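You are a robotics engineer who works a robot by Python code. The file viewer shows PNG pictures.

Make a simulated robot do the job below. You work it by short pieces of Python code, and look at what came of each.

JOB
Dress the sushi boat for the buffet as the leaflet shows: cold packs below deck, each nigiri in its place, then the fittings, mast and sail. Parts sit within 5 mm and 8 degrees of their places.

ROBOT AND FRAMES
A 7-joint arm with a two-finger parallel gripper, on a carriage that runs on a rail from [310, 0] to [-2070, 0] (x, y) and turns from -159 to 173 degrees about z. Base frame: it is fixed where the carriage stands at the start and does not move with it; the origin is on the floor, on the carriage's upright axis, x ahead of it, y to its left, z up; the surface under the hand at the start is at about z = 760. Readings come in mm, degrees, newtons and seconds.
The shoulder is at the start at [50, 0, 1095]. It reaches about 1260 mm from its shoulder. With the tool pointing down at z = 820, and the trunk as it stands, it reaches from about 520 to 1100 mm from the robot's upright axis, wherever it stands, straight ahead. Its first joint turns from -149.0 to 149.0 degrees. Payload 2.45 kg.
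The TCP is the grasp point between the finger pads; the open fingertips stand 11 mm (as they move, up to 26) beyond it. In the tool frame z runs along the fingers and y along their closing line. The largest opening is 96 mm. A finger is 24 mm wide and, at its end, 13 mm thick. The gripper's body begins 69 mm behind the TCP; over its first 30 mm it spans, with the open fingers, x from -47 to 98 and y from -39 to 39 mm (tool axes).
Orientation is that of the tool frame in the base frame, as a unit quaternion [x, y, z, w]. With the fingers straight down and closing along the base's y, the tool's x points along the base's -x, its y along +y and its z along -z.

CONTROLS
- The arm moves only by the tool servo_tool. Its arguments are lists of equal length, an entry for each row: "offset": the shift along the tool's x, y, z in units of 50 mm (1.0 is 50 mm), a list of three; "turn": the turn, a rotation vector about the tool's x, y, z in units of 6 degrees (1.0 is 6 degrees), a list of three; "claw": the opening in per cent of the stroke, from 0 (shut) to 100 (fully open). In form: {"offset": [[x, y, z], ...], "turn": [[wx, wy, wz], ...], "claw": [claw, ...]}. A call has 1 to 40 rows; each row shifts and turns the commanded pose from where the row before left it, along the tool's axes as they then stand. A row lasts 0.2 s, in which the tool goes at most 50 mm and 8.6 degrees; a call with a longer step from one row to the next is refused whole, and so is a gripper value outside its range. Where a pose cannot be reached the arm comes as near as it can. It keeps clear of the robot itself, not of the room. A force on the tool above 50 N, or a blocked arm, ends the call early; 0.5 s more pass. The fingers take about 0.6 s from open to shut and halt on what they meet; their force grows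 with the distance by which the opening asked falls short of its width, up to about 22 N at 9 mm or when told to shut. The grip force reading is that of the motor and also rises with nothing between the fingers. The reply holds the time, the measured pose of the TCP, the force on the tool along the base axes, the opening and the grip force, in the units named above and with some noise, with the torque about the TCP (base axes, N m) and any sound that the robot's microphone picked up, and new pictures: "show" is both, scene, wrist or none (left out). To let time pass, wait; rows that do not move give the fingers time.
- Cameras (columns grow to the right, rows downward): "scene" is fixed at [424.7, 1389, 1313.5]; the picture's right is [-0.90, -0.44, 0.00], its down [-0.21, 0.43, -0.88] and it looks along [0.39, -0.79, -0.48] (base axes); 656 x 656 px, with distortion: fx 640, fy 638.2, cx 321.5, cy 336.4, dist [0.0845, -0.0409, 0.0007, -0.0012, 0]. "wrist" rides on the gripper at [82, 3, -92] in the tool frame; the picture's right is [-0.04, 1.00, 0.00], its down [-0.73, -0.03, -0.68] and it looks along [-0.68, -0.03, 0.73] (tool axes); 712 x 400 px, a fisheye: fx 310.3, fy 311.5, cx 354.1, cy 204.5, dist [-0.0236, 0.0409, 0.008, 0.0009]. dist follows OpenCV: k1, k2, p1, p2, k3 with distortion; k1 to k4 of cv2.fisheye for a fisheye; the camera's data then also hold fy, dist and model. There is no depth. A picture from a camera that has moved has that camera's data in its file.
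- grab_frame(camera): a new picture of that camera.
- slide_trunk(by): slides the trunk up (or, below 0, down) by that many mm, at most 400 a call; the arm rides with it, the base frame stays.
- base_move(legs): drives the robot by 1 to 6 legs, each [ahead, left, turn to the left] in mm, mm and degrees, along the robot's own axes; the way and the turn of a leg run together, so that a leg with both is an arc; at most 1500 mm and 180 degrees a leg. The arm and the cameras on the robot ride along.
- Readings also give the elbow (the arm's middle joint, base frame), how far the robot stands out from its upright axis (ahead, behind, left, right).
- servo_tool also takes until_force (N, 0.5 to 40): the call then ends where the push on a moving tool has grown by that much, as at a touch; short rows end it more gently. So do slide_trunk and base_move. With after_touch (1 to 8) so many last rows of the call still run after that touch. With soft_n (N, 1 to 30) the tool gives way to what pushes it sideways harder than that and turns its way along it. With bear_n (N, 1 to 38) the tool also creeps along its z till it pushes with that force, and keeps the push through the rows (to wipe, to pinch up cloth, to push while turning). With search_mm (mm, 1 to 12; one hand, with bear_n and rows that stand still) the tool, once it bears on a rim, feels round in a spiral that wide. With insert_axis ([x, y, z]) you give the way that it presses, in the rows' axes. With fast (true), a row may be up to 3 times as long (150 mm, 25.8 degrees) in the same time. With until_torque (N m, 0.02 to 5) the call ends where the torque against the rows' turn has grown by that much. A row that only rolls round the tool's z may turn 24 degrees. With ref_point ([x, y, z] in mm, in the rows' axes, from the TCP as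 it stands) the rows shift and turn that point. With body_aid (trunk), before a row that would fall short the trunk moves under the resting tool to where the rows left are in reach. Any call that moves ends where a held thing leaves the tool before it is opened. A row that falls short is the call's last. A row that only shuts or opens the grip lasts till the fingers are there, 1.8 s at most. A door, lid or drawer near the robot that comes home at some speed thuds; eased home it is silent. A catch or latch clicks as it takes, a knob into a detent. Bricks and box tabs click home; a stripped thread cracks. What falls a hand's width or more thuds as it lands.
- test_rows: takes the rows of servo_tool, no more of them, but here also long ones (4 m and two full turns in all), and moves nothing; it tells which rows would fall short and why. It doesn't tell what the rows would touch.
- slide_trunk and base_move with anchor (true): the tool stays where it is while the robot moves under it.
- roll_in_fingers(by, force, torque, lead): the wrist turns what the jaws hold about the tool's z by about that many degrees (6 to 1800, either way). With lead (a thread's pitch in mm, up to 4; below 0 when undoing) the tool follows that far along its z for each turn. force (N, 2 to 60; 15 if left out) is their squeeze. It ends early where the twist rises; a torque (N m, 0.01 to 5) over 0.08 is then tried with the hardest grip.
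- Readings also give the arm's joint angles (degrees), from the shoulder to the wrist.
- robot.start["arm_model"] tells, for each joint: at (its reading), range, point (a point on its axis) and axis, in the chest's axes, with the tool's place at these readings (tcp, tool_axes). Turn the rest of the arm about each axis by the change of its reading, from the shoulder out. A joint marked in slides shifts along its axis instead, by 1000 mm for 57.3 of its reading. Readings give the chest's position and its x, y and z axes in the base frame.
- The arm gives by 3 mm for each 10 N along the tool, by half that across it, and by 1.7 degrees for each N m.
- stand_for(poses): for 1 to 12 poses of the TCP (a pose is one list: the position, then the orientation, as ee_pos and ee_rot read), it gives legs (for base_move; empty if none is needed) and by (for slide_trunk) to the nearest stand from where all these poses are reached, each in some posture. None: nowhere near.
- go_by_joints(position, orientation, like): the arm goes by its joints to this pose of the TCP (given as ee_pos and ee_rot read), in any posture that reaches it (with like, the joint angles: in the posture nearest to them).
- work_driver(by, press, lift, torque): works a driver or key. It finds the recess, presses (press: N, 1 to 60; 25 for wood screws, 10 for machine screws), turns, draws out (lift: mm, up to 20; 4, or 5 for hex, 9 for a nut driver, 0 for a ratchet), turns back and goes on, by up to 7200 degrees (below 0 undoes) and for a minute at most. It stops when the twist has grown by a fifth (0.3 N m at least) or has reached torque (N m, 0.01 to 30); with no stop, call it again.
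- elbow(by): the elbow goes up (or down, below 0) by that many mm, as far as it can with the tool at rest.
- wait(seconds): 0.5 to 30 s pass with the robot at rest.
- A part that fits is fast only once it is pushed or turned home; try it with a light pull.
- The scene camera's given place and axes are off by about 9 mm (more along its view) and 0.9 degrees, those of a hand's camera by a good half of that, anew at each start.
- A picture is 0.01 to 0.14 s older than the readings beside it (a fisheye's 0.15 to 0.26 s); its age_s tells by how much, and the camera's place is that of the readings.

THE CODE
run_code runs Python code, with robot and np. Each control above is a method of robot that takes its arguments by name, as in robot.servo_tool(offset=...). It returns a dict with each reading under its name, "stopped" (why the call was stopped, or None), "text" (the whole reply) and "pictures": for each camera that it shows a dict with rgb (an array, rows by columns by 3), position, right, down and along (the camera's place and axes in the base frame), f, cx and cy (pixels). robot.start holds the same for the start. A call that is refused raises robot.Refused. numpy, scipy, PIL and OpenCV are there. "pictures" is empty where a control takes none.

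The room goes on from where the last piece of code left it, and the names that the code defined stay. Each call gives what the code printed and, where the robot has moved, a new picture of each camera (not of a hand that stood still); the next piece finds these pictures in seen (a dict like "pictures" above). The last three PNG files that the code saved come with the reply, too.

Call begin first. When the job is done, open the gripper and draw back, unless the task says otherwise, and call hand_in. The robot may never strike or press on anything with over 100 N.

Request:
begin()

```text
The code runs in /workdir/runs/start0.
time: 0.0
ee_pos: [679.1, 345.6, 1104.2]
ee_rot: [0.0, 1.0, 0.0, 0.0]
force: [0.7, -0.5, 0.0]
moment: [0.03, 0.0, 0.02]
grip_width: 96.0
gripper_force: 0.0
joint angles: [-28.8, 107.6, 6.3, 10.4, 0.0, -107.6, 28.8]
elbow: [594.1, 295.0, 1289.5]
trunk travel left (down, up): [-600.0, 110.0]
robot x, y, heading: [-3.4, 5.6, -0.0]
stands out: [729.0, 2280.0, 415.0, 219.0]
chest position: [0.1, -0.5, 1094.6]
chest axes: [[1.0, 0.0, 0.0], [0.0, 1.0, 0.0], [0.0, 0.0, 1.0]]
at 0 s; pictures: scene, wrist
```

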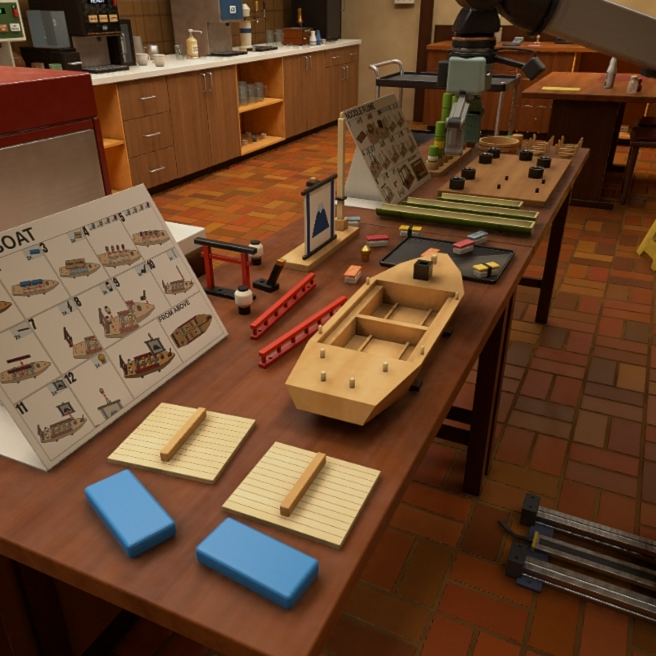

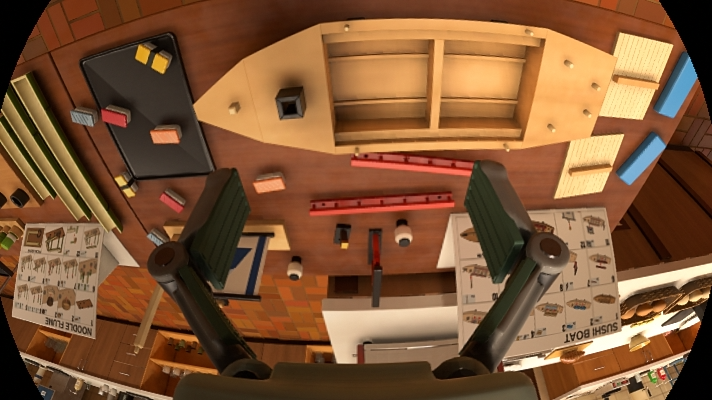

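```python
import json, os
s=robot.start
print({k:v for k,v in s.items() if k not in('pictures','text')})
for k,p in s['pictures'].items():
    print(k,{a:b for a,b in p.items() if a!='rgb'})
from PIL import Image
Image.fromarray(s['pictures']['scene']['rgb']).resize((1640,1640),Image.LANCZOS).save('scene0.png')
Image.fromarray(s['pictures']['wrist']['rgb']).resize((1780,1000),Image.LANCZOS).save('wrist0.png')
print(os.listdir('.'))
```

```text
{'stopped': None, 'time': 0.0, 'ee_pos': [679.1, 345.6, 1104.2], 'ee_rot': [0.0, 1.0, 0.0, 0.0], 'force': [0.7, -0.5, 0.0], 'moment': [0.03, 0.0, 0.02], 'grip_width': 96.0, 'gripper_force': 0.0, 'joint angles': [-28.8, 107.6, 6.3, 10.4, 0.0, -107.6, 28.8], 'elbow': [594.1, 295.0, 1289.5], 'trunk travel left (down, up)': [-600.0, 110.0], 'robot x, y, heading': [-3.4, 5.6, -0.0], 'stands out': [729.0, 2280.0, 415.0, 219.0], 'chest position': [0.1, -0.5, 1094.6], 'chest axes': [[1.0, 0.0, 0.0], [0.0, 1.0, 0.0], [0.0, 0.0, 1.0]], 'arm_model': {'at': [-28.77, 107.57, 6.32, 10.41, 0.0, -107.57, 28.77], 'range': [[-147.0, 147.0], [38.0, 138.0], [0.0, 17.0], [0.0, 17.0], [-164.0, 164.0], [-115.0, 115.0], [-172.0, 172.0]], 'point': [[50.0, 0.0, -130.0], [50.0, 0.0, 0.0], [426.3, 206.6, 135.9], [594.8, 299.2, 196.8], [594.8, 299.2, 196.8], [678.4, 345.0, 227.0], [678.4, 345.0, 162.0]], 'axis': [[0.0, 0.0, -1.0], [0.4813, -0.8766, 0.0], [0.8357, 0.4589, 0.3019], [0.8357, 0.4589, 0.3019], [0.8357, 0.4589, 0.3019], [0.4813, -0.8766, 0.0], [0.0001, 0.0, -1.0]], 'slides': [False, False, True, True, False, False, False], 'tcp': [678.4, 345.0, 10.4], 'tool_axes': [[-1.0, 0.0001, -0.0001], [0.0001, 1.0, 0.0], [0.0001, 0.0, -1.0]]}}
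scene {'position': array([ 424.7, 1389. , 1313.5]), 'right': array([-0.8973, -0.4415,  0.    ]), 'down': array([-0.2104,  0.4275, -0.8792]), 'along': array([ 0.3882, -0.7889, -0.4765]), 'f': 640.0, 'cx': 321.5, 'cy': 336.4, 'fy': 638.2, 'dist': array([ 0.0845, -0.0409,  0.0007, -0.0012,  0.    ]), 'model': 'radial', 'age_s': 0.045}
wrist {'position': array([ 596. ,  348.3, 1198. ]), 'right': array([ 4.090e-02,  9.992e-01, -3.000e-04]), 'down': array([ 0.7333, -0.0298,  0.6792]), 'along': array([ 0.6787, -0.028 , -0.7339]), 'f': 310.3, 'cx': 354.1, 'cy': 204.5, 'fy': 311.5, 'dist': array([-0.0236,  0.0409,  0.008 ,  0.0009]), 'model': 'fisheye', 'age_s': 0.175}
['now.json', '.link', '.new', '.mark', 'wrist0.png', '.shown', 'scene0.png', 'printed.txt', 'pics']
at 0 s; pictures: scene0.png, wrist0.png
```

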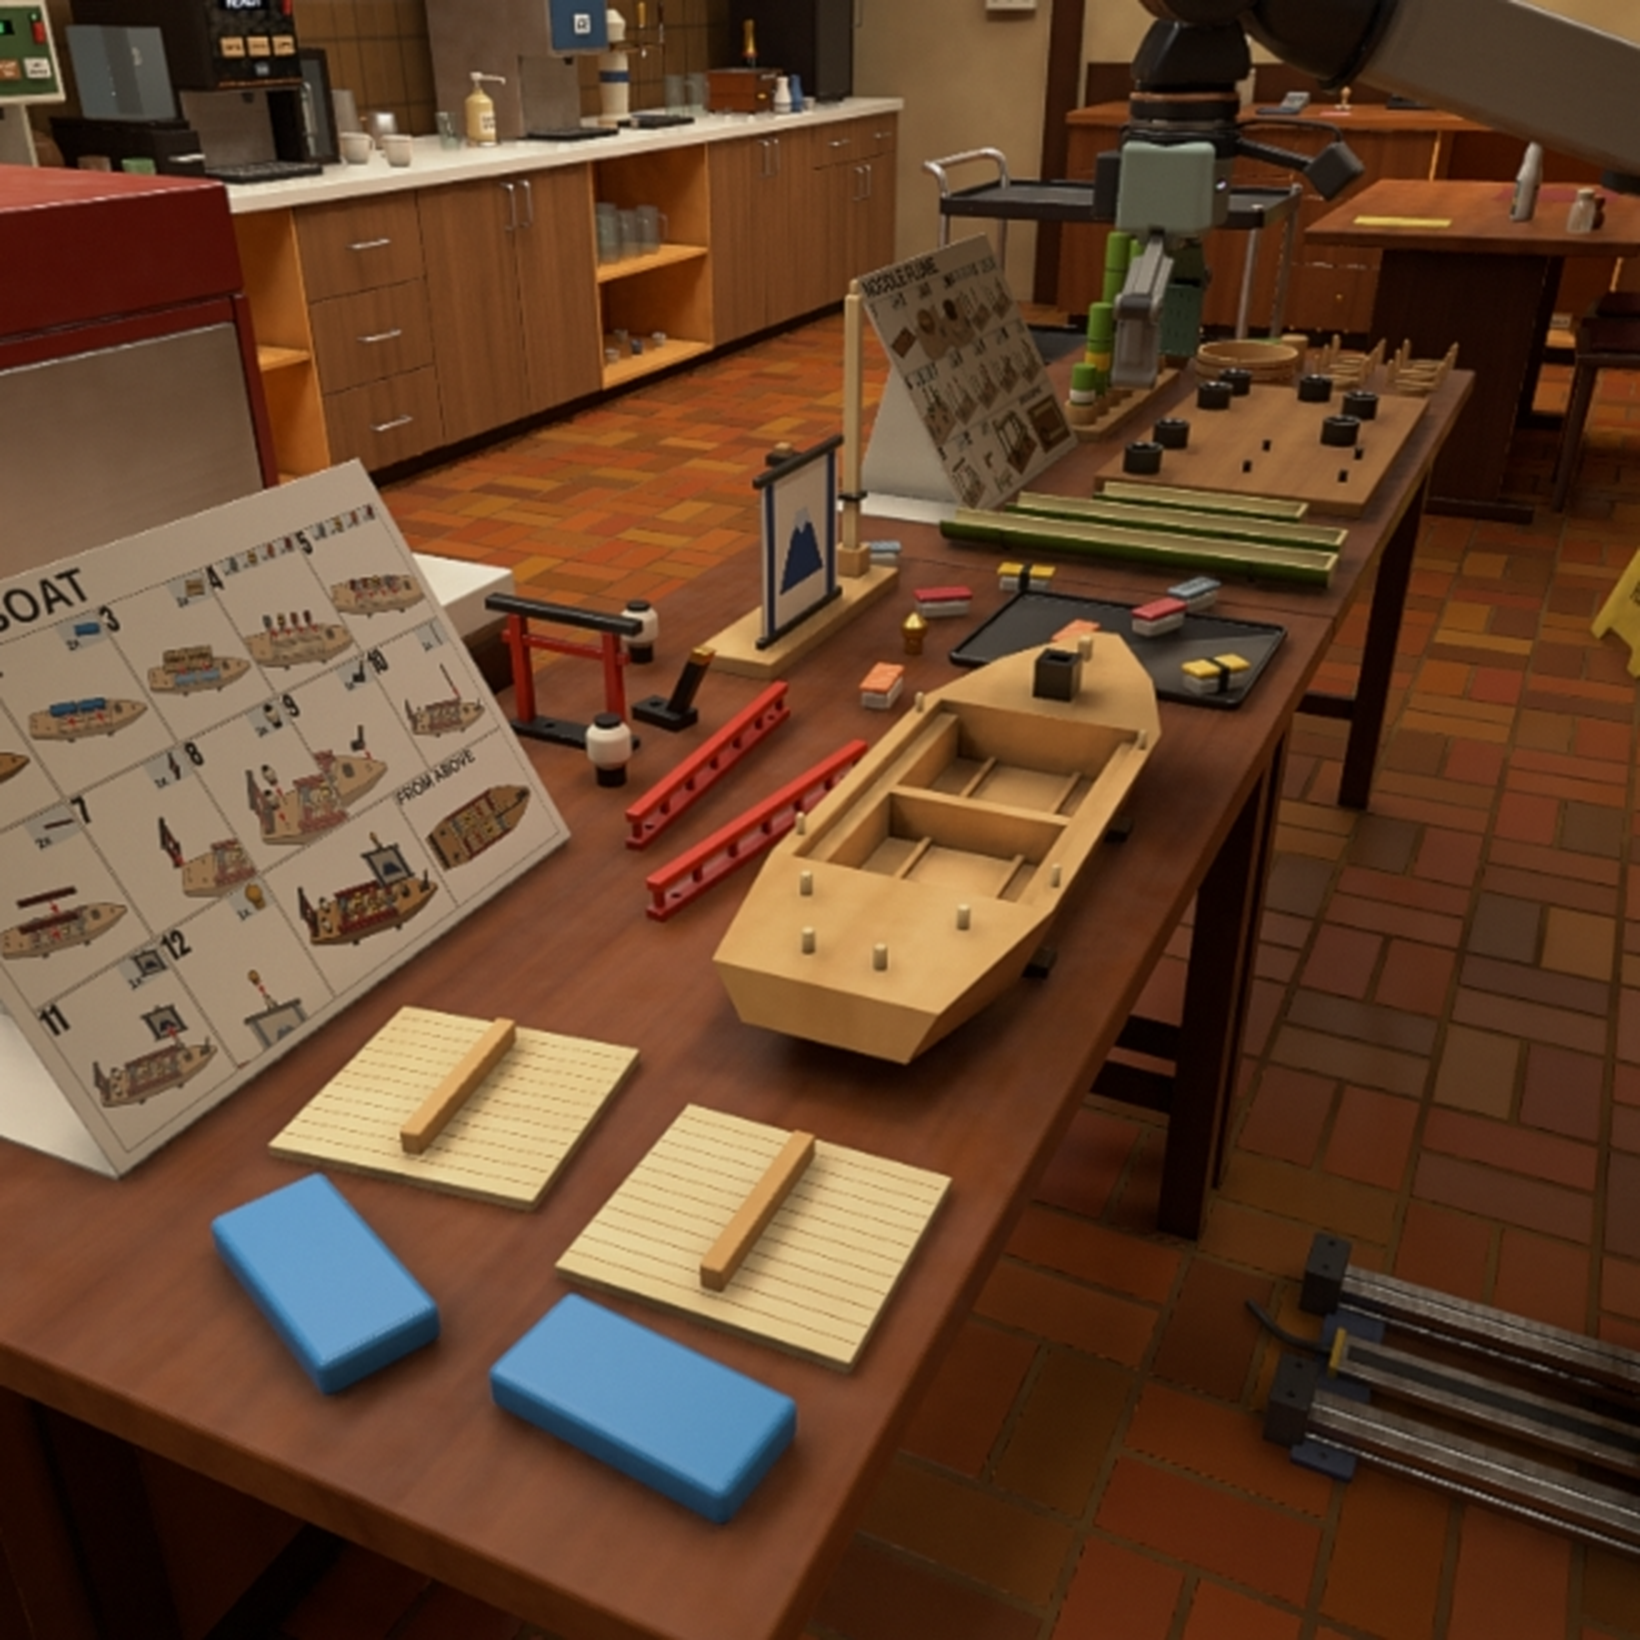

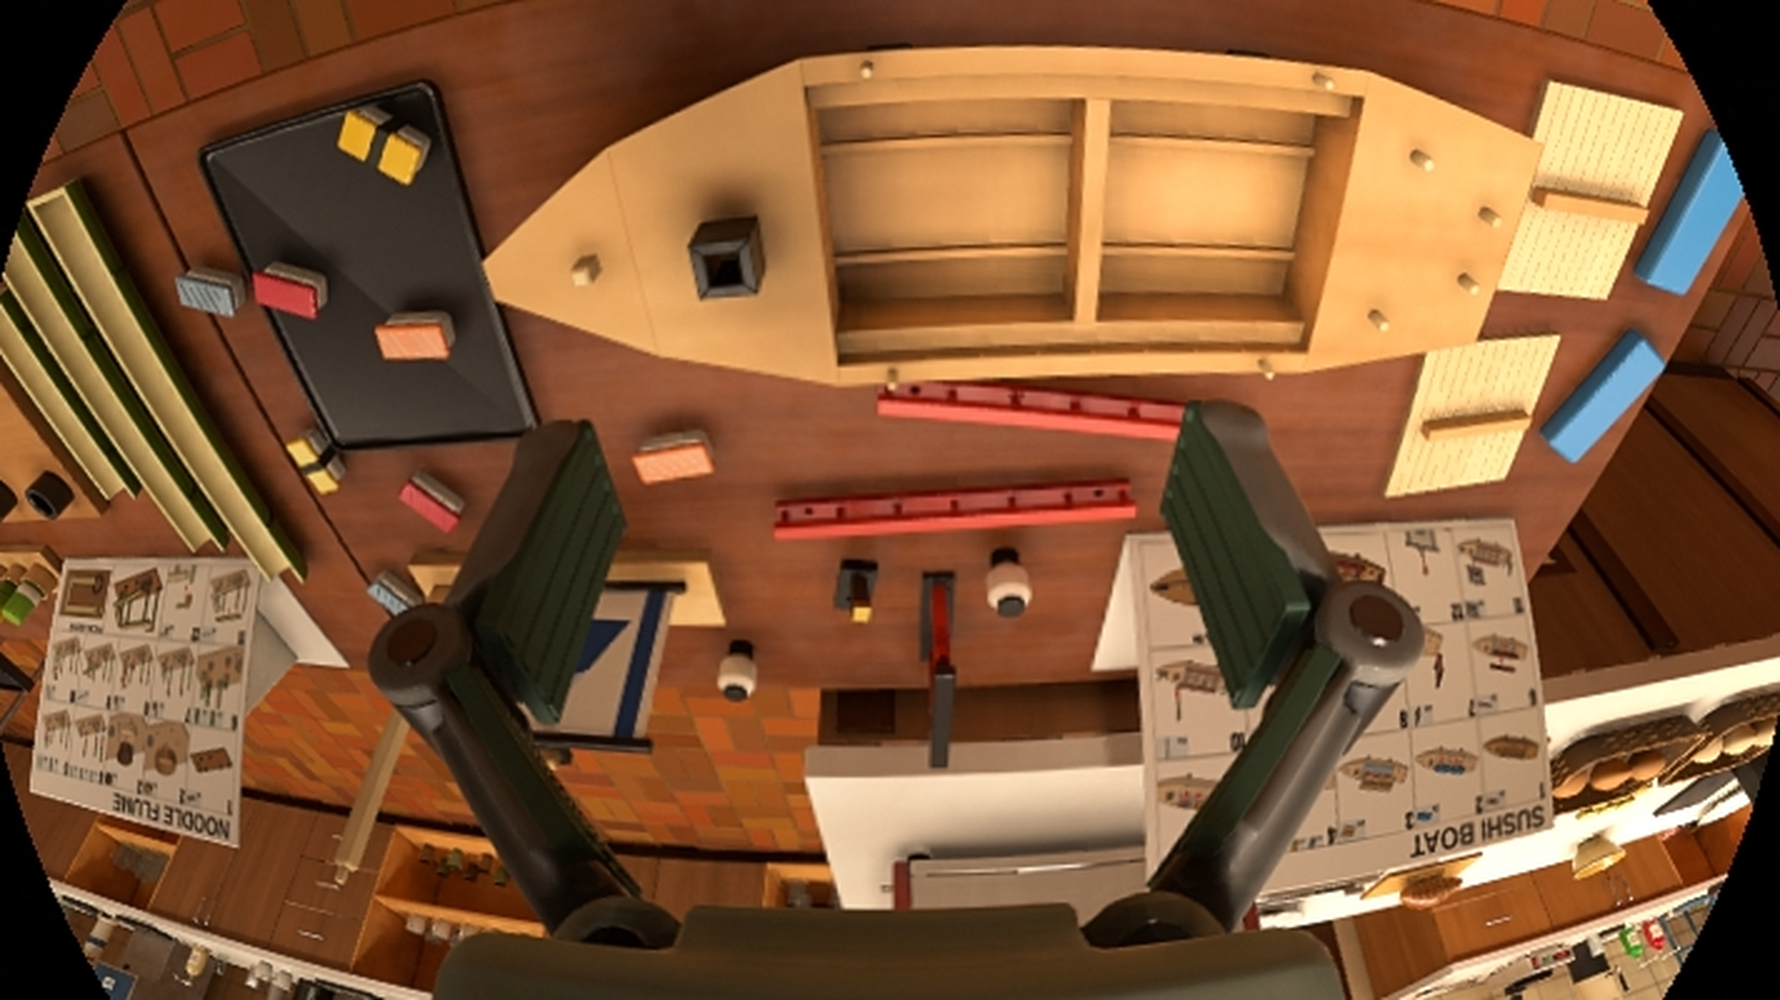

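```python
src = r'''
import numpy as np, cv2, time
from PIL import Image, ImageDraw
from scipy.spatial.transform import Rotation as Rot
np.set_printoptions(precision=1, suppress=True, linewidth=150)
def Kd(p):
    return np.array([[p['f'],0,p['cx']],[0,p['fy'],p['cy']],[0,0,1.]]), np.array(p['dist'],float)
def Rc(p):
    R=np.array([p['right'],p['down'],p['along']],float).T
    u,s,vt=np.linalg.svd(R); return u@vt
def ray_c(p,uv):
    uv=np.array(uv,float).reshape(-1,2)
    K,d=Kd(p)
    if p['model']=='fisheye':
        x=(uv[:,0]-p['cx'])/p['f']; y=(uv[:,1]-p['cy'])/p['fy']
        td=np.hypot(x,y)+1e-12; t=td.copy()
        for _ in range(15):
            f=t*(1+d[0]*t**2+d[1]*t**4+d[2]*t**6+d[3]*t**8)-td
            df=1+3*d[0]*t**2+5*d[1]*t**4+7*d[2]*t**6+9*d[3]*t**8
            t=t-f/df
        r=np.stack([np.sin(t)*x/td,np.sin(t)*y/td,np.cos(t)],1)
    else:
        n=cv2.undistortPoints(uv.reshape(-1,1,2),K,d).reshape(-1,2)
        r=np.c_[n,np.ones(len(n))]; r/=np.linalg.norm(r,axis=1)[:,None]
    return r
def ray(p,uv):
    return ray_c(p,uv)@Rc(p).T
def proj_c(p,Xc):
    K,d=Kd(p)
    if p['model']=='fisheye':
        r=np.hypot(Xc[:,0],Xc[:,1])+1e-12; t=np.arctan2(r,Xc[:,2])
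        td=t*(1+d[0]*t**2+d[1]*t**4+d[2]*t**6+d[3]*t**8)
        return np.stack([p['cx']+p['f']*td*Xc[:,0]/r,p['cy']+p['fy']*td*Xc[:,1]/r],1)
    x=Xc[:,0]/Xc[:,2]; y=Xc[:,1]/Xc[:,2]; r2=x*x+y*y
    k=1+d[0]*r2+d[1]*r2**2+d[4]*r2**3
    xd=x*k+2*d[2]*x*y+d[3]*(r2+2*x*x); yd=y*k+d[2]*(r2+2*y*y)+2*d[3]*x*y
    return np.stack([p['cx']+p['f']*xd,p['cy']+p['fy']*yd],1)
def proj(p,X):
    X=np.array(X,float).reshape(-1,3)
    return proj_c(p,(X-np.array(p['position']))@Rc(p))
def onz(p,uv,z):
    r=ray(p,uv); o=np.array(p['position'])
    X=o+r*((z-o[2])/r[:,2])[:,None]
    return X[0] if np.ndim(uv)==1 else X
def tri(obs):
    A=np.zeros((3,3));b=np.zeros(3);L=[]
    for p,uv in obs:
        r=ray(p,uv)[0];o=np.array(p['position']);M=np.eye(3)-np.outer(r,r);A+=M;b+=M@o;L.append((M,o))
    X=np.linalg.solve(A,b)
    return X,np.array([np.linalg.norm(M@(X-o)) for M,o in L])
def render(p,Xg):
    h,w=Xg.shape[:2]
    uv=proj(p,Xg.reshape(-1,3)).astype(np.float32).reshape(h,w,2)
    return cv2.remap(p['rgb'],uv[...,0],uv[...,1],cv2.INTER_CUBIC)
def save(a,name):
    Image.fromarray(a).save(name)
def crop(p,u0,v0,u1,v1,s=5,name='c.png',grid=20,pts=None):
    rgb=p['rgb'] if isinstance(p,dict) else p
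    im=Image.fromarray(rgb).crop((u0,v0,u1,v1)).resize(((u1-u0)*s,(v1-v0)*s),Image.BICUBIC)
    d=ImageDraw.Draw(im)
    if grid:
        for u in range((u0//grid+1)*grid,u1,grid):
            x=(u-u0+.5)*s; d.line([x,0,x,8],fill=(0,255,0)); d.text((x+2,8),str(u),fill=(0,255,0))
        for v in range((v0//grid+1)*grid,v1,grid):
            y=(v-v0+.5)*s; d.line([0,y,8,y],fill=(0,255,0)); d.text((10,y-5),str(v),fill=(0,255,0))
    if pts is not None:
        for u,v in pts:
            x=(u-u0+.5)*s;y=(v-v0+.5)*s; d.ellipse([x-2,y-2,x+2,y+2],fill=(0,255,255))
    if name: im.save(name)
    return im
'''
open('h1.py','w').write(src); exec(src)
S0=s['pictures']['scene'];W0=s['pictures']['wrist']
def f25(u,v): return ((u+.5)/2.5-.5,(v+.5)/2.5-.5)
for n,a,b in [('mastTop',(853,288),(343,875)),('leaf corner bottom near',(120,1172),(1513,522)),('leaf bottom far',(568,835),(1126,537)),
  ('stern corner',(715,958),(1478,338)),('stern corner2',(938,1015),(1541,147)),('socket',(1057,655),(724,266)),('bowpeg',(1085,640),(583,275)),
  ('peg',(808,932),(1470,286)),('peg',(880,948),(1492,218)),('peg',(806,875),(1381,322)),('peg',(963,908),(1424,162)),
  ('lantern',(608,720),(1012,605)),('lantern2',(638,605),(736,692)),('deck corner',(403,1007),(1385,496))]:
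    print(n,*tri([(S0,f25(*a)),(W0,f25(*b))]))
```

```text
mastTop [1108.  -105.7 1044.2] [4.7 4.7]
leaf corner bottom near [1034.4  954.   763.1] [1.9 1.9]
leaf bottom far [1042.3  529.9  754. ] [0.4 0.4]
stern corner [802.4 730.8 827.1] [2.4 2.4]
stern corner2 [670.2 725.7 826.4] [1.8 1.8]
socket [756.8 261.6 847.9] [5.1 5.1]
bowpeg [760.  177.8 830.9] [4.3 4.3]
peg [761.  696.8 836.9] [2.2 2.2]
peg [716.4 695.3 837.5] [3.1 3.1]
peg [791.4 637.5 836. ] [2.3 2.3]
peg [690.7 633.8 837.3] [3.4 3.4]
lantern [1067.6  429.3  801.2] [0.1 0.1]
lantern2 [1191.1  183.1  795.6] [0.1 0.1]
deck corner [999.5 770.3 760.8] [0.4 0.4]
at 0 s; pictures: none, as the robot has not moved
```

```python
src2 = r'''
class G: pass
G.last=None
def upd(r):
    if 'ee_pos' in r: G.last=r
    return r
def P(): return np.array(G.last['ee_pos'],float)
def RR(): return Rot.from_quat(G.last['ee_rot'])
R0=Rot.from_quat([0,1,0,0])
def ori(yaw=0,tilt=0,side=0):
    # yaw about base z; tilt>0: fingers point outward (away from camera side); side: roll about heading axis
    return Rot.from_euler('z',yaw,degrees=True)*Rot.from_euler('x',side,degrees=True)*Rot.from_euler('y',-tilt,degrees=True)*R0
def mkrows(wps,step=40,astep=7,p0=None,r0=None):
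    p=P() if p0 is None else np.array(p0,float); r=RR() if r0 is None else r0
    off=[];turn=[]
    for (p1,r1) in wps:
        p1=np.array(p1,float); r1=r if r1 is None else r1
        dv=(r.inv()*r1).as_rotvec()
        n=max(1,int(np.ceil(np.linalg.norm(p1-p)/step)),int(np.ceil(np.degrees(np.linalg.norm(dv))/astep)))
        d=(p1-p)/n
        for i in range(n):
            ri=r*Rot.from_rotvec(dv*i/n)
            off.append((ri.inv().apply(d)/50).tolist()); turn.append((np.degrees(dv)/n/6).tolist())
        p=p1;r=r1
    return off,turn
G.claw=100
def st(r=None,tag=''):
    r=r or G.last
    R=Rot.from_quat(r['ee_rot']); e=(R*R0.inv()).as_euler('ZXY',degrees=True)
    print(tag,'pos',r['ee_pos'],'yaw/side/tilt',np.round([e[0],e[1],-e[2]],1),'F',r['force'],'M',r['moment'],'w',r['grip_width'],'gf',r['gripper_force'],'stop:',r['stopped'], ('SOUND '+str(r['sound'])) if r.get('sound') else '')
def path(wps,claw=None,step=40,astep=7,hold=0,quiet=False,**kw):
    if claw is not None: G.claw=claw
    off,turn=mkrows(wps,step,astep)
    off+= [[0,0,0]]*hold; turn+=[[0,0,0]]*hold
    for i in range(0,len(off),40):
        o=off[i:i+40];t=turn[i:i+40]
        r=upd(robot.servo_tool(offset=o,turn=t,claw=[G.claw]*len(o),**kw))
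        if r['stopped']: break
    if not quiet or r['stopped']: st(r)
    return r
def go(p,R=None,**kw): return path([(p,R)],**kw)
def rel(d,**kw): return go(P()+np.array(d,float),None,**kw)
def test(wps):
    off,turn=mkrows(wps,100,20)
    r=robot.test_rows(offset=off,turn=turn,claw=[G.claw]*len(off)); print(r['text']); return r
def grip(mm=None,pct=None,n=1):
    G.claw=float(np.clip(mm/96*100,0,100)) if pct is None else pct
    r=upd(robot.servo_tool(offset=[[0,0,0]]*n,turn=[[0,0,0]]*n,claw=[G.claw]*n)); st(r,'grip'); return r
PICS={}
def snap(name=None,cam='wrist',w=0.5):
    if w: upd(robot.wait(seconds=w))
    r=robot.grab_frame(camera=cam); p=r['pictures'][cam]
    p['ee_pos']=P(); p['ee_rot']=np.array(G.last['ee_rot']); p['w']=G.last['grip_width']
    if name: PICS[name]=p
    return p
'''
open('h2.py','w').write(src2); exec(src2)
upd(s)
print(tri([(S0,f25(358,460)),(W0,f25(1147,885))]))
test([([800,600,1080],ori(0,0)),([900,740,1020],ori(0,20))])
r=path([([800,600,1080],ori(0,0)),([900,740,1020],ori(0,20))])
print(r['text'])
p=snap('L0'); print({k:v for k,v in p.items() if k!='rgb'})
```

```text
(array([1188.8,  530.5, 1007.5]), array([6.6, 6.6]))
would fall short: row 5 (row 5: joint 3, 4 at its end (1 is at the shoulder); short by 45.0 mm and 5.0 degrees; no clear posture reaches the last pose from here; with body_aid the robot looks for a place from which the rows are in reach)
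 pos [875.2, 705.2, 1034.4] yaw/side/tilt [-0.1  0.  15.2] F [-0.9, 0.0, -0.5] M [0.0, 0.01, 0.0] w 96.0 gf 0.0 stop: None 
time: 3.2
ee_pos: [875.2, 705.2, 1034.4]
ee_rot: [0.001, 0.991, 0.0, 0.132]
force: [-0.9, 0.0, -0.5]
moment: [0.0, 0.01, 0.0]
grip_width: 96.0
gripper_force: 0.0
joint angles: [-42.5, 98.1, 16.9, 17.1, -10.2, -86.9, 42.2]
elbow: [745.9, 638.0, 1229.7]
out of reach, approached as far as the arm can: row 12 (row 12: joint 3, 4 at its end (1 is at the shoulder); short by 7.0 mm and 1.0 degrees)
joints allow a turn about the tool's z of: [130.0, -210.0]
trunk travel left (down, up): [-600.0, 110.0]
robot x, y, heading: [-3.4, 5.6, -0.0]
stands out: [900.0, 2280.0, 775.0, 219.0]
chest position: [0.1, -0.4, 1094.6]
chest axes: [[1.0, 0.0, 0.0], [0.0, 1.0, -0.0001], [0.0, 0.0001, 1.0]]
{'position': array([ 771.7,  708.7, 1103.1]), 'right': array([0., 1., 0.]), 'down': array([ 0.5, -0. ,  0.8]), 'along': array([ 0.8, -0. , -0.5]), 'f': 310.3, 'cx': 354.1, 'cy': 204.5, 'fy': 311.5, 'dist': array([-0.,  0.,  0.,  0.]), 'model': 'fisheye', 'age_s': 0.19, 'ee_pos': array([ 874.7,  705.3, 1034.4]), 'ee_rot': array([0. , 1. , 0. , 0.1]), 'w': 96.0}
at 4 s; pictures: scene, wrist
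```

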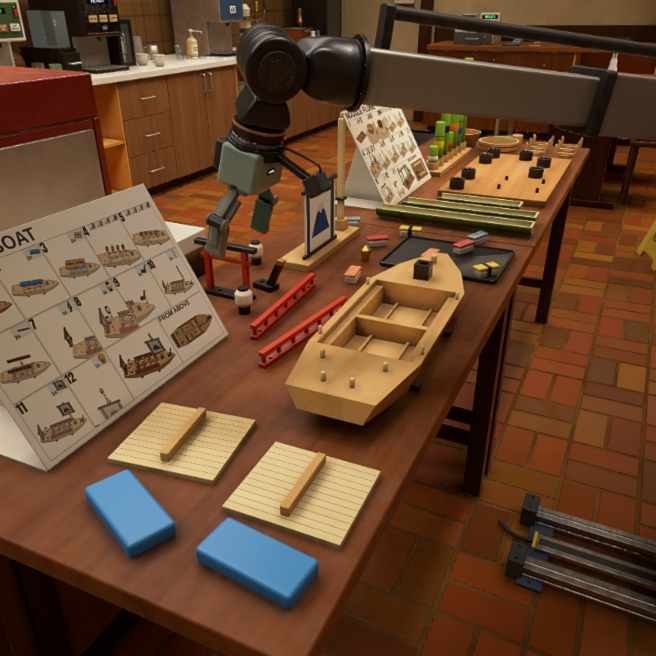

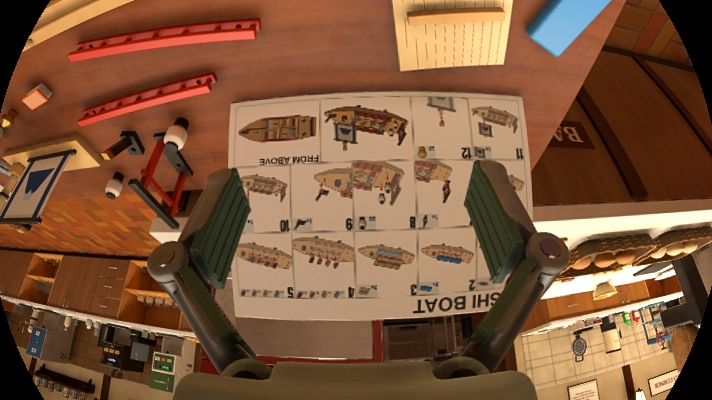

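```python
for n,uv,z in [('pack1',(325,1275),780),('pack2',(642,1400),780),('deck1',(460,1080),775),('deck2',(758,1210),775),('table edge',(790,1640),757),('table edge',(1290,715),757),('table end',(0,1340),757),('table end',(600,1620),757),('rail end',(1300,1400),40),('rail end',(1325,1270),40)]:
    print(n,onz(S0,f25(*uv),z))
for q in [[1000,850,900],[900,950,790],[750,950,790],[1190,183,800],[760,177,850]]:
    r=robot.stand_for(poses=[q+[0,1,0,0]]); print(q,r['text'])
```

```text
pack1 [872.  981.4 780. ]
pack2 [701.7 981.2 780. ]
deck1 [911.7 829.1 775. ]
deck2 [715.  850.9 775. ]
table edge [ 604.  1036.5  757. ]
table edge [608.3  82.4 757. ]
table end [ 996.  1058.2  757. ]
table end [ 672.7 1060.8  757. ]
rail end [493.3 120.1  40. ]
rail end [503.9 -78.8  40. ]
[1000, 850, 900] legs: None
by: None
[900, 950, 790] legs: None
by: None
[750, 950, 790] legs: None
by: None
[1190, 183, 800] legs: [[307.1, 0.0, 0.0]]
by: 0.0
[760, 177, 850] legs: []
by: 0.0
at 4 s; pictures: scene, wrist
```

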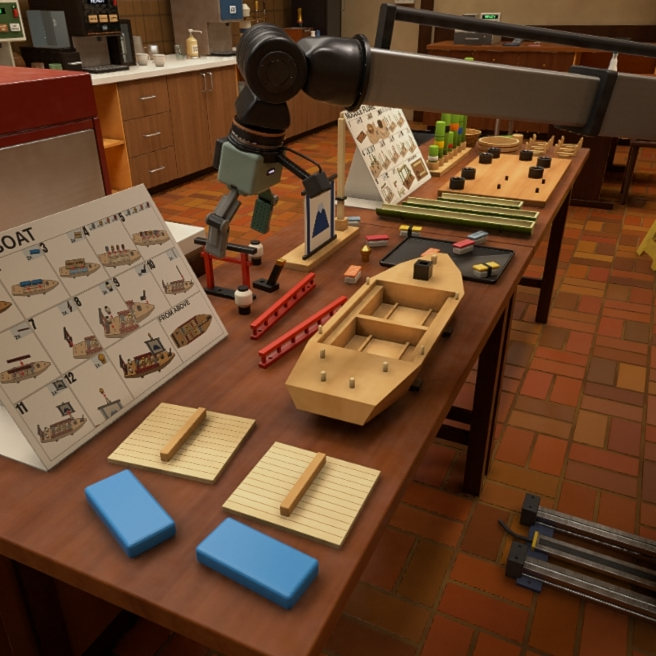

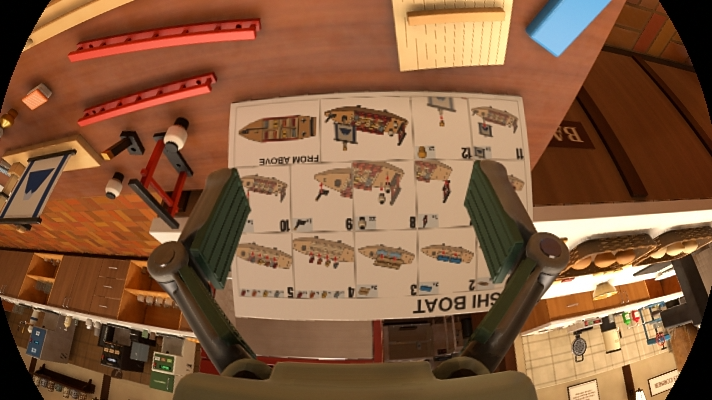

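```python
go([820,600,1060],ori(0,10))
r=upd(robot.base_move(legs=[[250,0,0]],anchor=True)); print(r['text'])
```

```text
pos [820.7, 600.0, 1060.5] yaw/side/tilt [ 0.2  0.1 10.2] F [-0.2, 0.7, 0.6] M [0.04, -0.04, 0.0] w 96.0 gf 0.1 stop: None 
time: 10.3
ee_pos: [819.3, 601.7, 1059.9]
ee_rot: [-0.002, 0.996, 0.0, 0.087]
force: [-0.1, 0.9, -0.5]
moment: [0.0, 0.01, -0.03]
grip_width: 96.0
gripper_force: 0.0
joint angles: [-51.1, 103.1, 9.4, 9.5, -7.8, -96.7, 49.7]
elbow: [720.1, 525.0, 1250.7]
trunk travel left (down, up): [-600.0, 110.0]
robot x, y, heading: [250.3, 1.9, 0.5]
stands out: [604.0, 2530.0, 669.0, 218.0]
chest position: [250.1, -0.3, 1095.2]
chest axes: [[1.0, 0.0031, -0.0001], [-0.0031, 1.0, 0.0], [0.0001, 0.0, 1.0]]
at 10 s; pictures: scene, wrist
```

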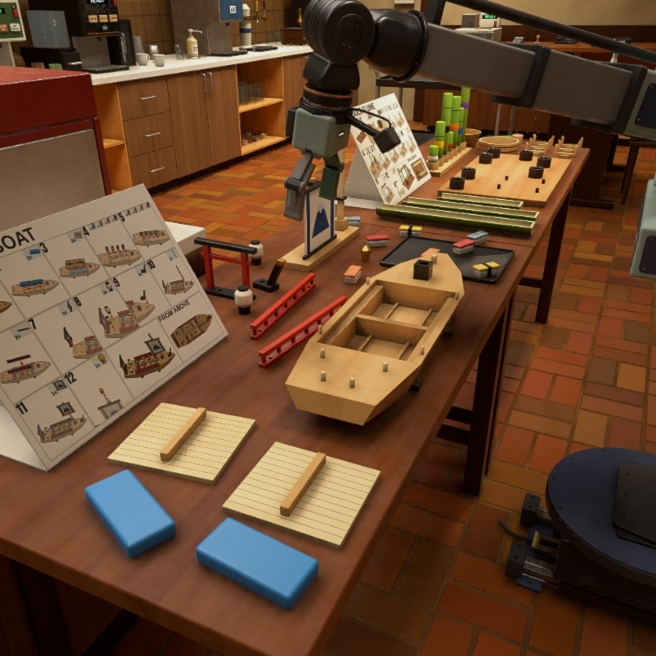

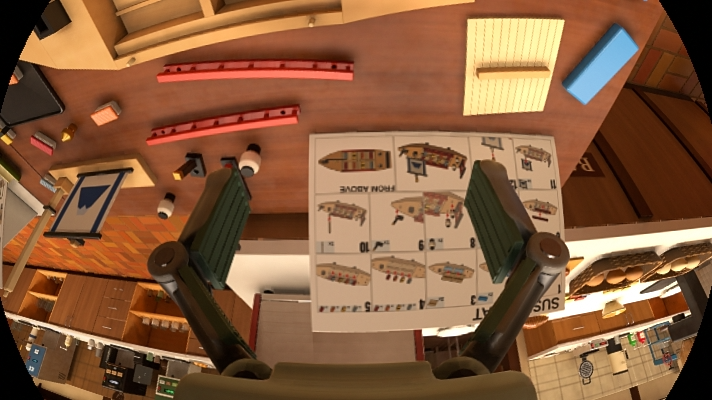

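```python
p=snap('L1')
r=upd(robot.base_move(legs=[[55,0,0]],anchor=True)); print(r['text'])
r=upd(robot.base_move(legs=[[0,0,45]],anchor=True)); print(r['text'])
L0=PICS['L0'];L1=PICS['L1']
print(tri([(L0,(230,103)),(L1,(308.5,133.5))]))
print(tri([(L0,(524,97)),(L1,(555,137))]))
print(tri([(L0,(236,318)),(L1,(312,331))]))
```

```text
time: 12.8
ee_pos: [818.6, 602.2, 1060.5]
ee_rot: [-0.002, 0.996, 0.0, 0.087]
force: [0.5, 0.8, -0.7]
moment: [0.01, -0.01, 0.06]
grip_width: 96.0
gripper_force: 0.0
joint angles: [-54.5, 103.6, 8.5, 8.6, -8.2, -97.7, 52.9]
elbow: [723.3, 524.0, 1249.1]
trunk travel left (down, up): [-600.0, 110.0]
robot x, y, heading: [308.3, -1.1, 0.3]
stands out: [549.0, 2584.0, 670.0, 218.0]
chest position: [303.5, 1.0, 1095.8]
chest axes: [[1.0, 0.0031, 0.0], [-0.0031, 1.0, 0.0], [0.0, 0.0, 1.0]]
time: 19.5
ee_pos: [822.1, 600.1, 1060.2]
ee_rot: [0.0, 0.996, 0.001, 0.084]
force: [0.0, 0.8, 0.9]
moment: [0.0, -0.01, 0.01]
grip_width: 96.0
gripper_force: 0.0
joint angles: [-6.8, 104.0, 8.0, 8.1, -7.6, -97.7, 50.3]
elbow: [723.6, 523.4, 1247.6]
trunk travel left (down, up): [-600.0, 110.0]
robot x, y, heading: [302.8, -0.8, 45.0]
stands out: [843.0, 1920.0, 1907.0, 239.0]
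chest position: [303.6, 0.9, 1095.8]
chest axes: [[0.7096, 0.7046, 0.0], [-0.7046, 0.7096, 0.0], [0.0, 0.0, 1.0]]
(array([1029.3,  525.1,  764.9]), array([1.1, 1.1]))
(array([1033.8,  956.3,  762.4]), array([0.2, 0.2]))
(array([1183.6,  525.8, 1025.9]), array([2.5, 2.5]))
at 20 s; pictures: scene, wrist
```

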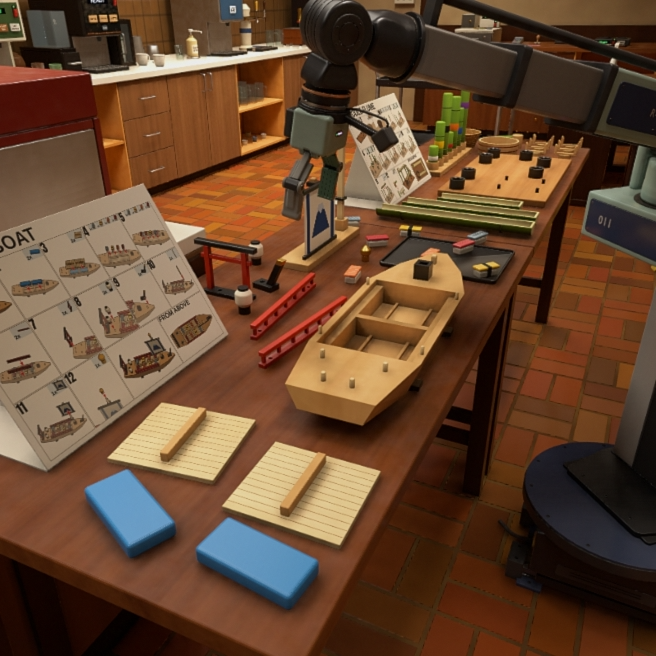

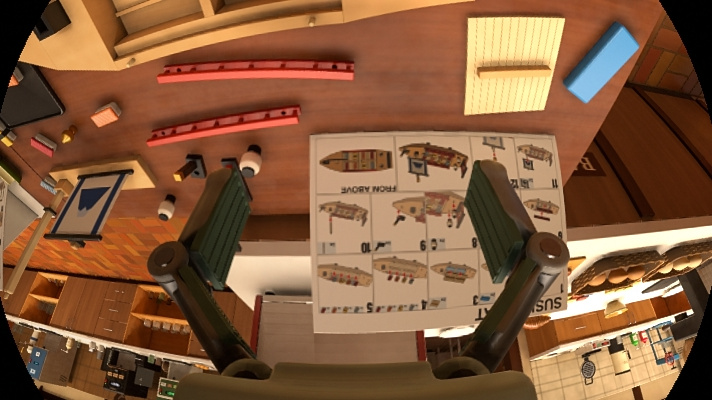

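```python
LA=np.array([1034,956,763.]); Lr=np.array([1030,525,764.])-LA; Lr/=np.linalg.norm(Lr)
Lu=np.array([154,0,262.]); Lu-=Lr*(Lu@Lr); Lu/=np.linalg.norm(Lu); Ln=np.cross(Lr,Lu); print(Ln*100)
def Lp(a,b,d=0): return LA+Lr*a+Lu*b+Ln*d
def rect(p,a0,a1,b0,b1,s=8):
    a,b=np.meshgrid(np.arange(a0,a1,1/s),np.arange(b1,b0,-1/s))
    return render(p,LA+a[...,None]*Lr+b[...,None]*Lu)
save(rect(L1,-10,440,-10,315,3),'leaf.png')
go(Lp(370,230,90),ori(0,30)); 
go(Lp(375,235,50),ori(0,30)); p=snap('P5')
go(Lp(295,235,50),ori(0,30)); p=snap('P4')
save(rect(PICS['P5'],320,440,170,290),'p5.png');save(rect(PICS['P4'],240,360,170,290),'p4.png')
```

```text
[-86.2   0.9  50.7]
 pos [1069.9, 586.1, 1008.4] yaw/side/tilt [-0.  0. 30.] F [0.1, -0.4, -0.7] M [0.02, 0.05, 0.01] w 96.0 gf 0.0 stop: None 
 pos [1106.9, 579.2, 992.2] yaw/side/tilt [-0.1  0.  30. ] F [-0.5, -0.1, -0.9] M [0.0, -0.03, -0.03] w 96.0 gf 0.1 stop: None 
 pos [1106.7, 661.3, 992.0] yaw/side/tilt [-0.1 -0.1 30. ] F [0.6, -0.8, -0.3] M [-0.03, -0.02, 0.02] w 96.0 gf 0.0 stop: None
at 25 s; pictures: scene, wrist, leaf.png, p5.png, p4.png
```

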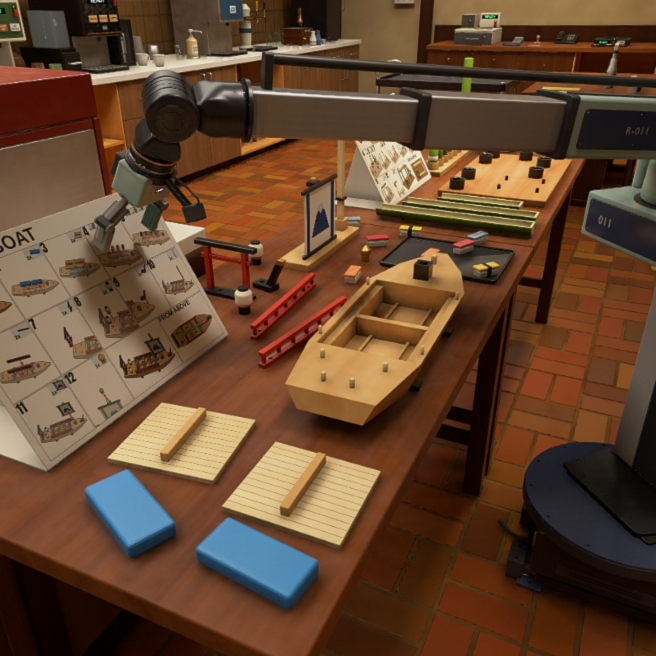

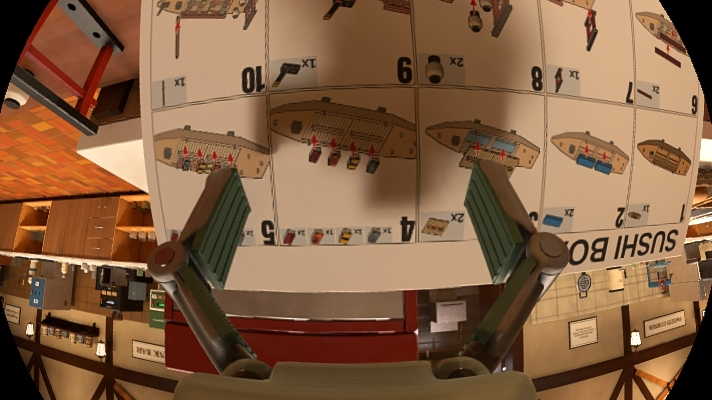

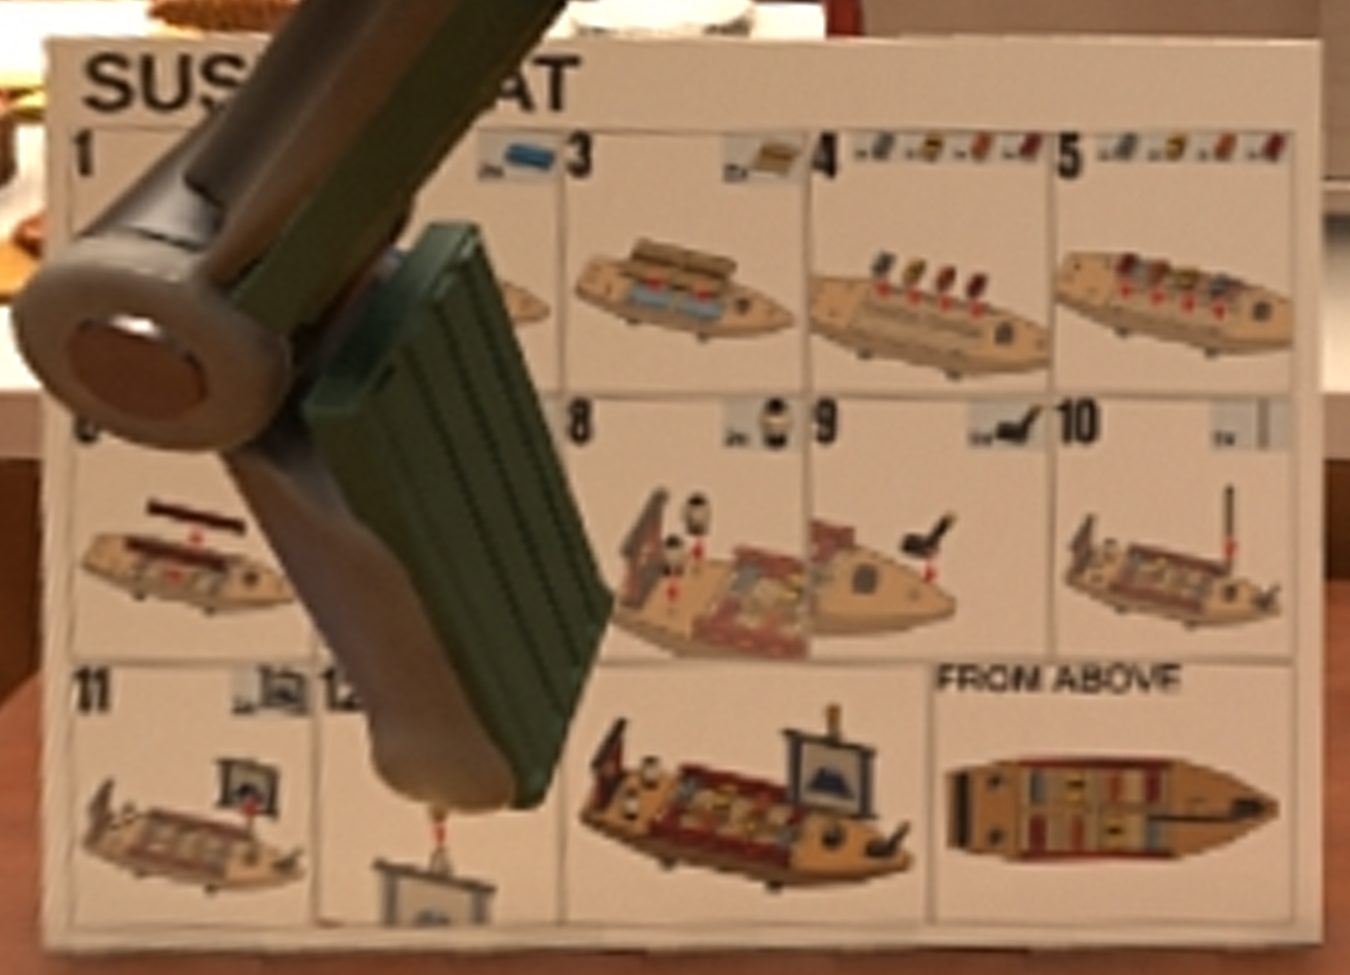

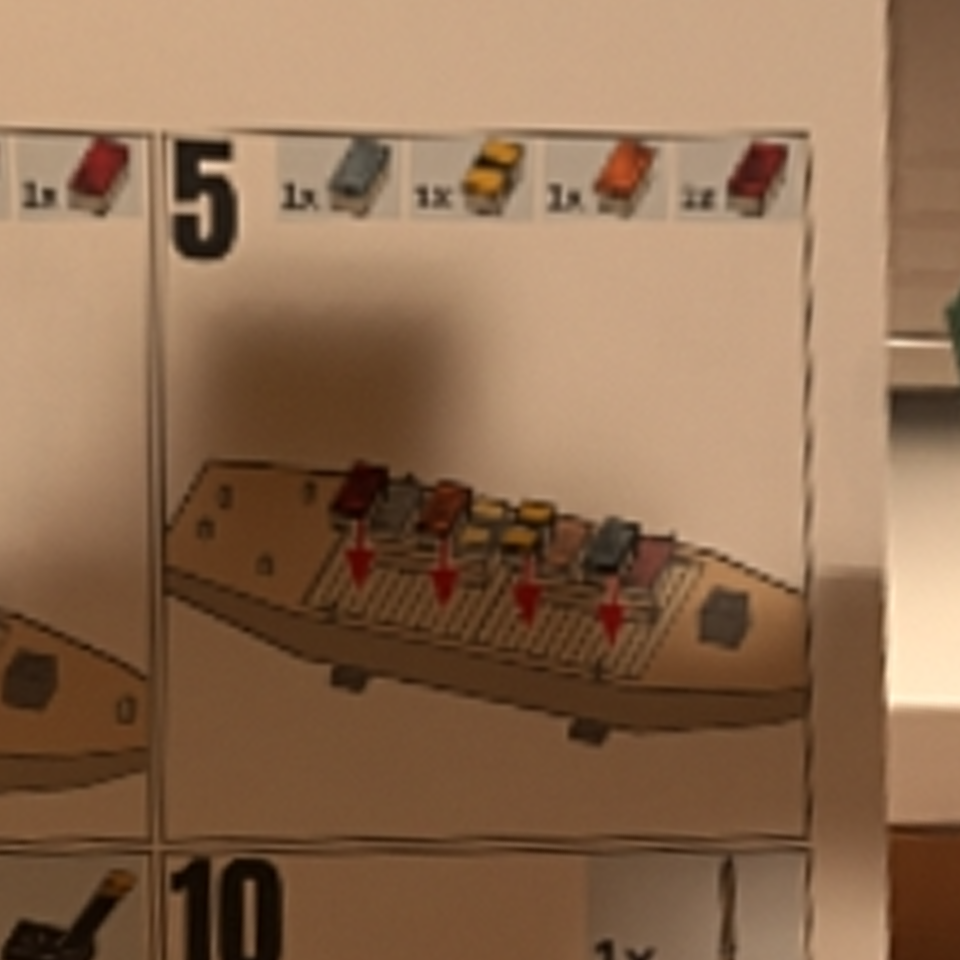

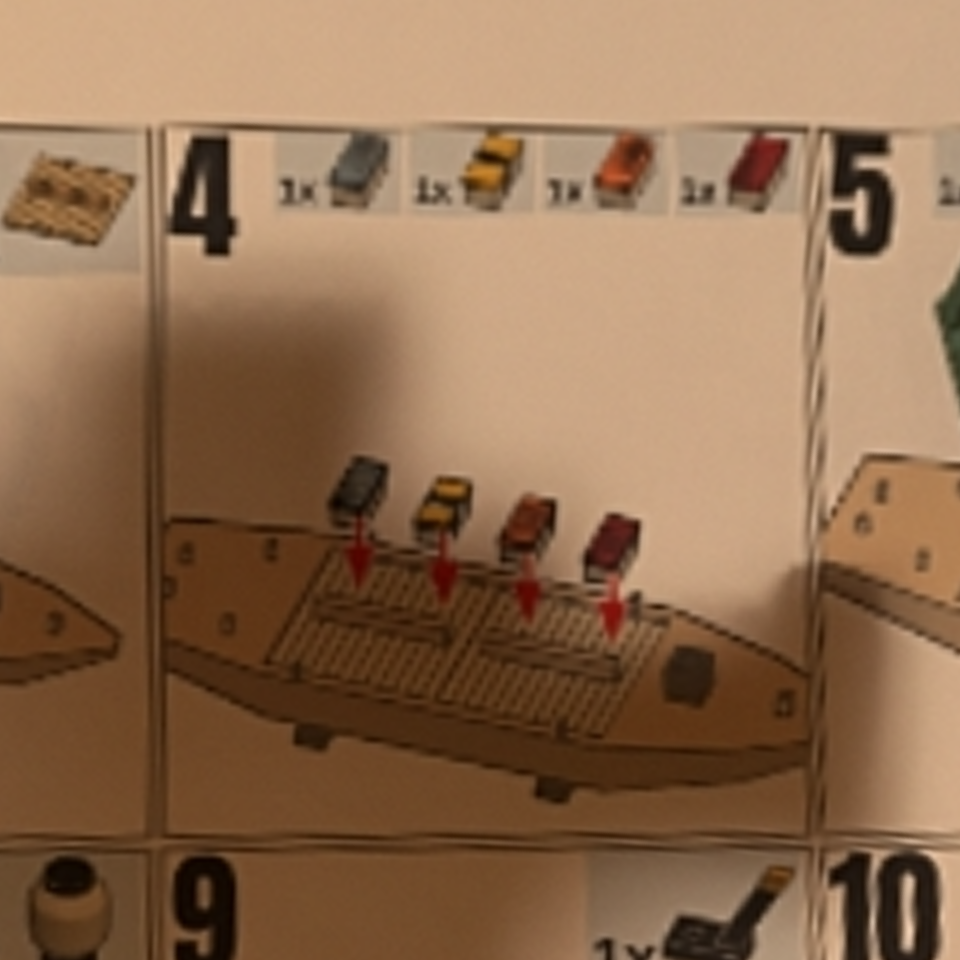

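```python
go(Lp(200,235,50),ori(0,30)); p=snap('P3')
go(Lp(120,200,60),ori(20,30)); p=snap('P2')
go(Lp(105,130,55),ori(20,30)); p=snap('P6')
go(Lp(200,140,50),ori(0,30)); p=snap('P8')
go(Lp(295,140,50),ori(0,30)); p=snap('P9')
go(Lp(365,140,50),ori(0,30)); p=snap('P10')
go(Lp(360,70,45),ori(0,30)); p=snap('PA')
go(Lp(240,70,45),ori(0,30)); p=snap('PF')
go(Lp(110,70,45),ori(15,30)); p=snap('P12')
save(rect(PICS['PA'],290,430,0,100,11),'pa.png');save(rect(PICS['PF'],170,310,0,100,11),'pf.png');save(rect(PICS['P12'],0,185,0,100,8),'p12.png')
```

```text
pos [1108.5, 756.9, 989.8] yaw/side/tilt [-0.1 -0.1 30. ] F [0.4, 0.2, 1.0] M [0.0, 0.04, -0.01] w 96.0 gf 0.0 stop: None 
 pos [1082.9, 835.0, 966.2] yaw/side/tilt [20.2 -0.3 30. ] F [0.1, 0.2, 0.1] M [0.0, -0.01, 0.0] w 96.0 gf 0.0 stop: None 
 pos [1050.6, 851.4, 904.7] yaw/side/tilt [20.2 -0.2 30.1] F [0.0, 0.6, 0.1] M [0.0, 0.05, 0.01] w 96.0 gf 0.1 stop: None 
 pos [1058.6, 755.8, 909.6] yaw/side/tilt [ 0.3  0.5 29.9] F [0.3, -0.3, -0.8] M [0.02, 0.0, 0.01] w 96.0 gf 0.0 stop: None 
 pos [1058.7, 661.6, 908.8] yaw/side/tilt [-0.5 -0.1 30.1] F [-0.2, -0.3, 0.5] M [-0.01, 0.01, 0.02] w 96.0 gf 0.1 stop: None 
 pos [1059.8, 591.8, 910.3] yaw/side/tilt [ 0.1 -0.  30.1] F [0.2, 0.5, 0.6] M [0.02, -0.01, -0.01] w 96.0 gf 0.1 stop: None 
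 pos [1026.2, 595.5, 846.6] yaw/side/tilt [ 0.1 -0.  30.1] F [0.0, 1.5, 0.8] M [0.0, 0.01, -0.01] w 96.0 gf 0.1 stop: None 
 pos [1028.9, 715.4, 848.0] yaw/side/tilt [ 0.1  0.2 29.9] F [-0.2, 0.4, -0.1] M [0.0, 0.03, -0.02] w 96.0 gf 0.0 stop: None 
 pos [1030.5, 846.5, 846.6] yaw/side/tilt [14.8 -0.3 29.9] F [-0.2, 0.5, 1.1] M [0.0, 0.0, 0.0] w 96.0 gf 0.1 stop: None
at 40 s; pictures: scene, wrist, pa.png, pf.png, p12.png
```

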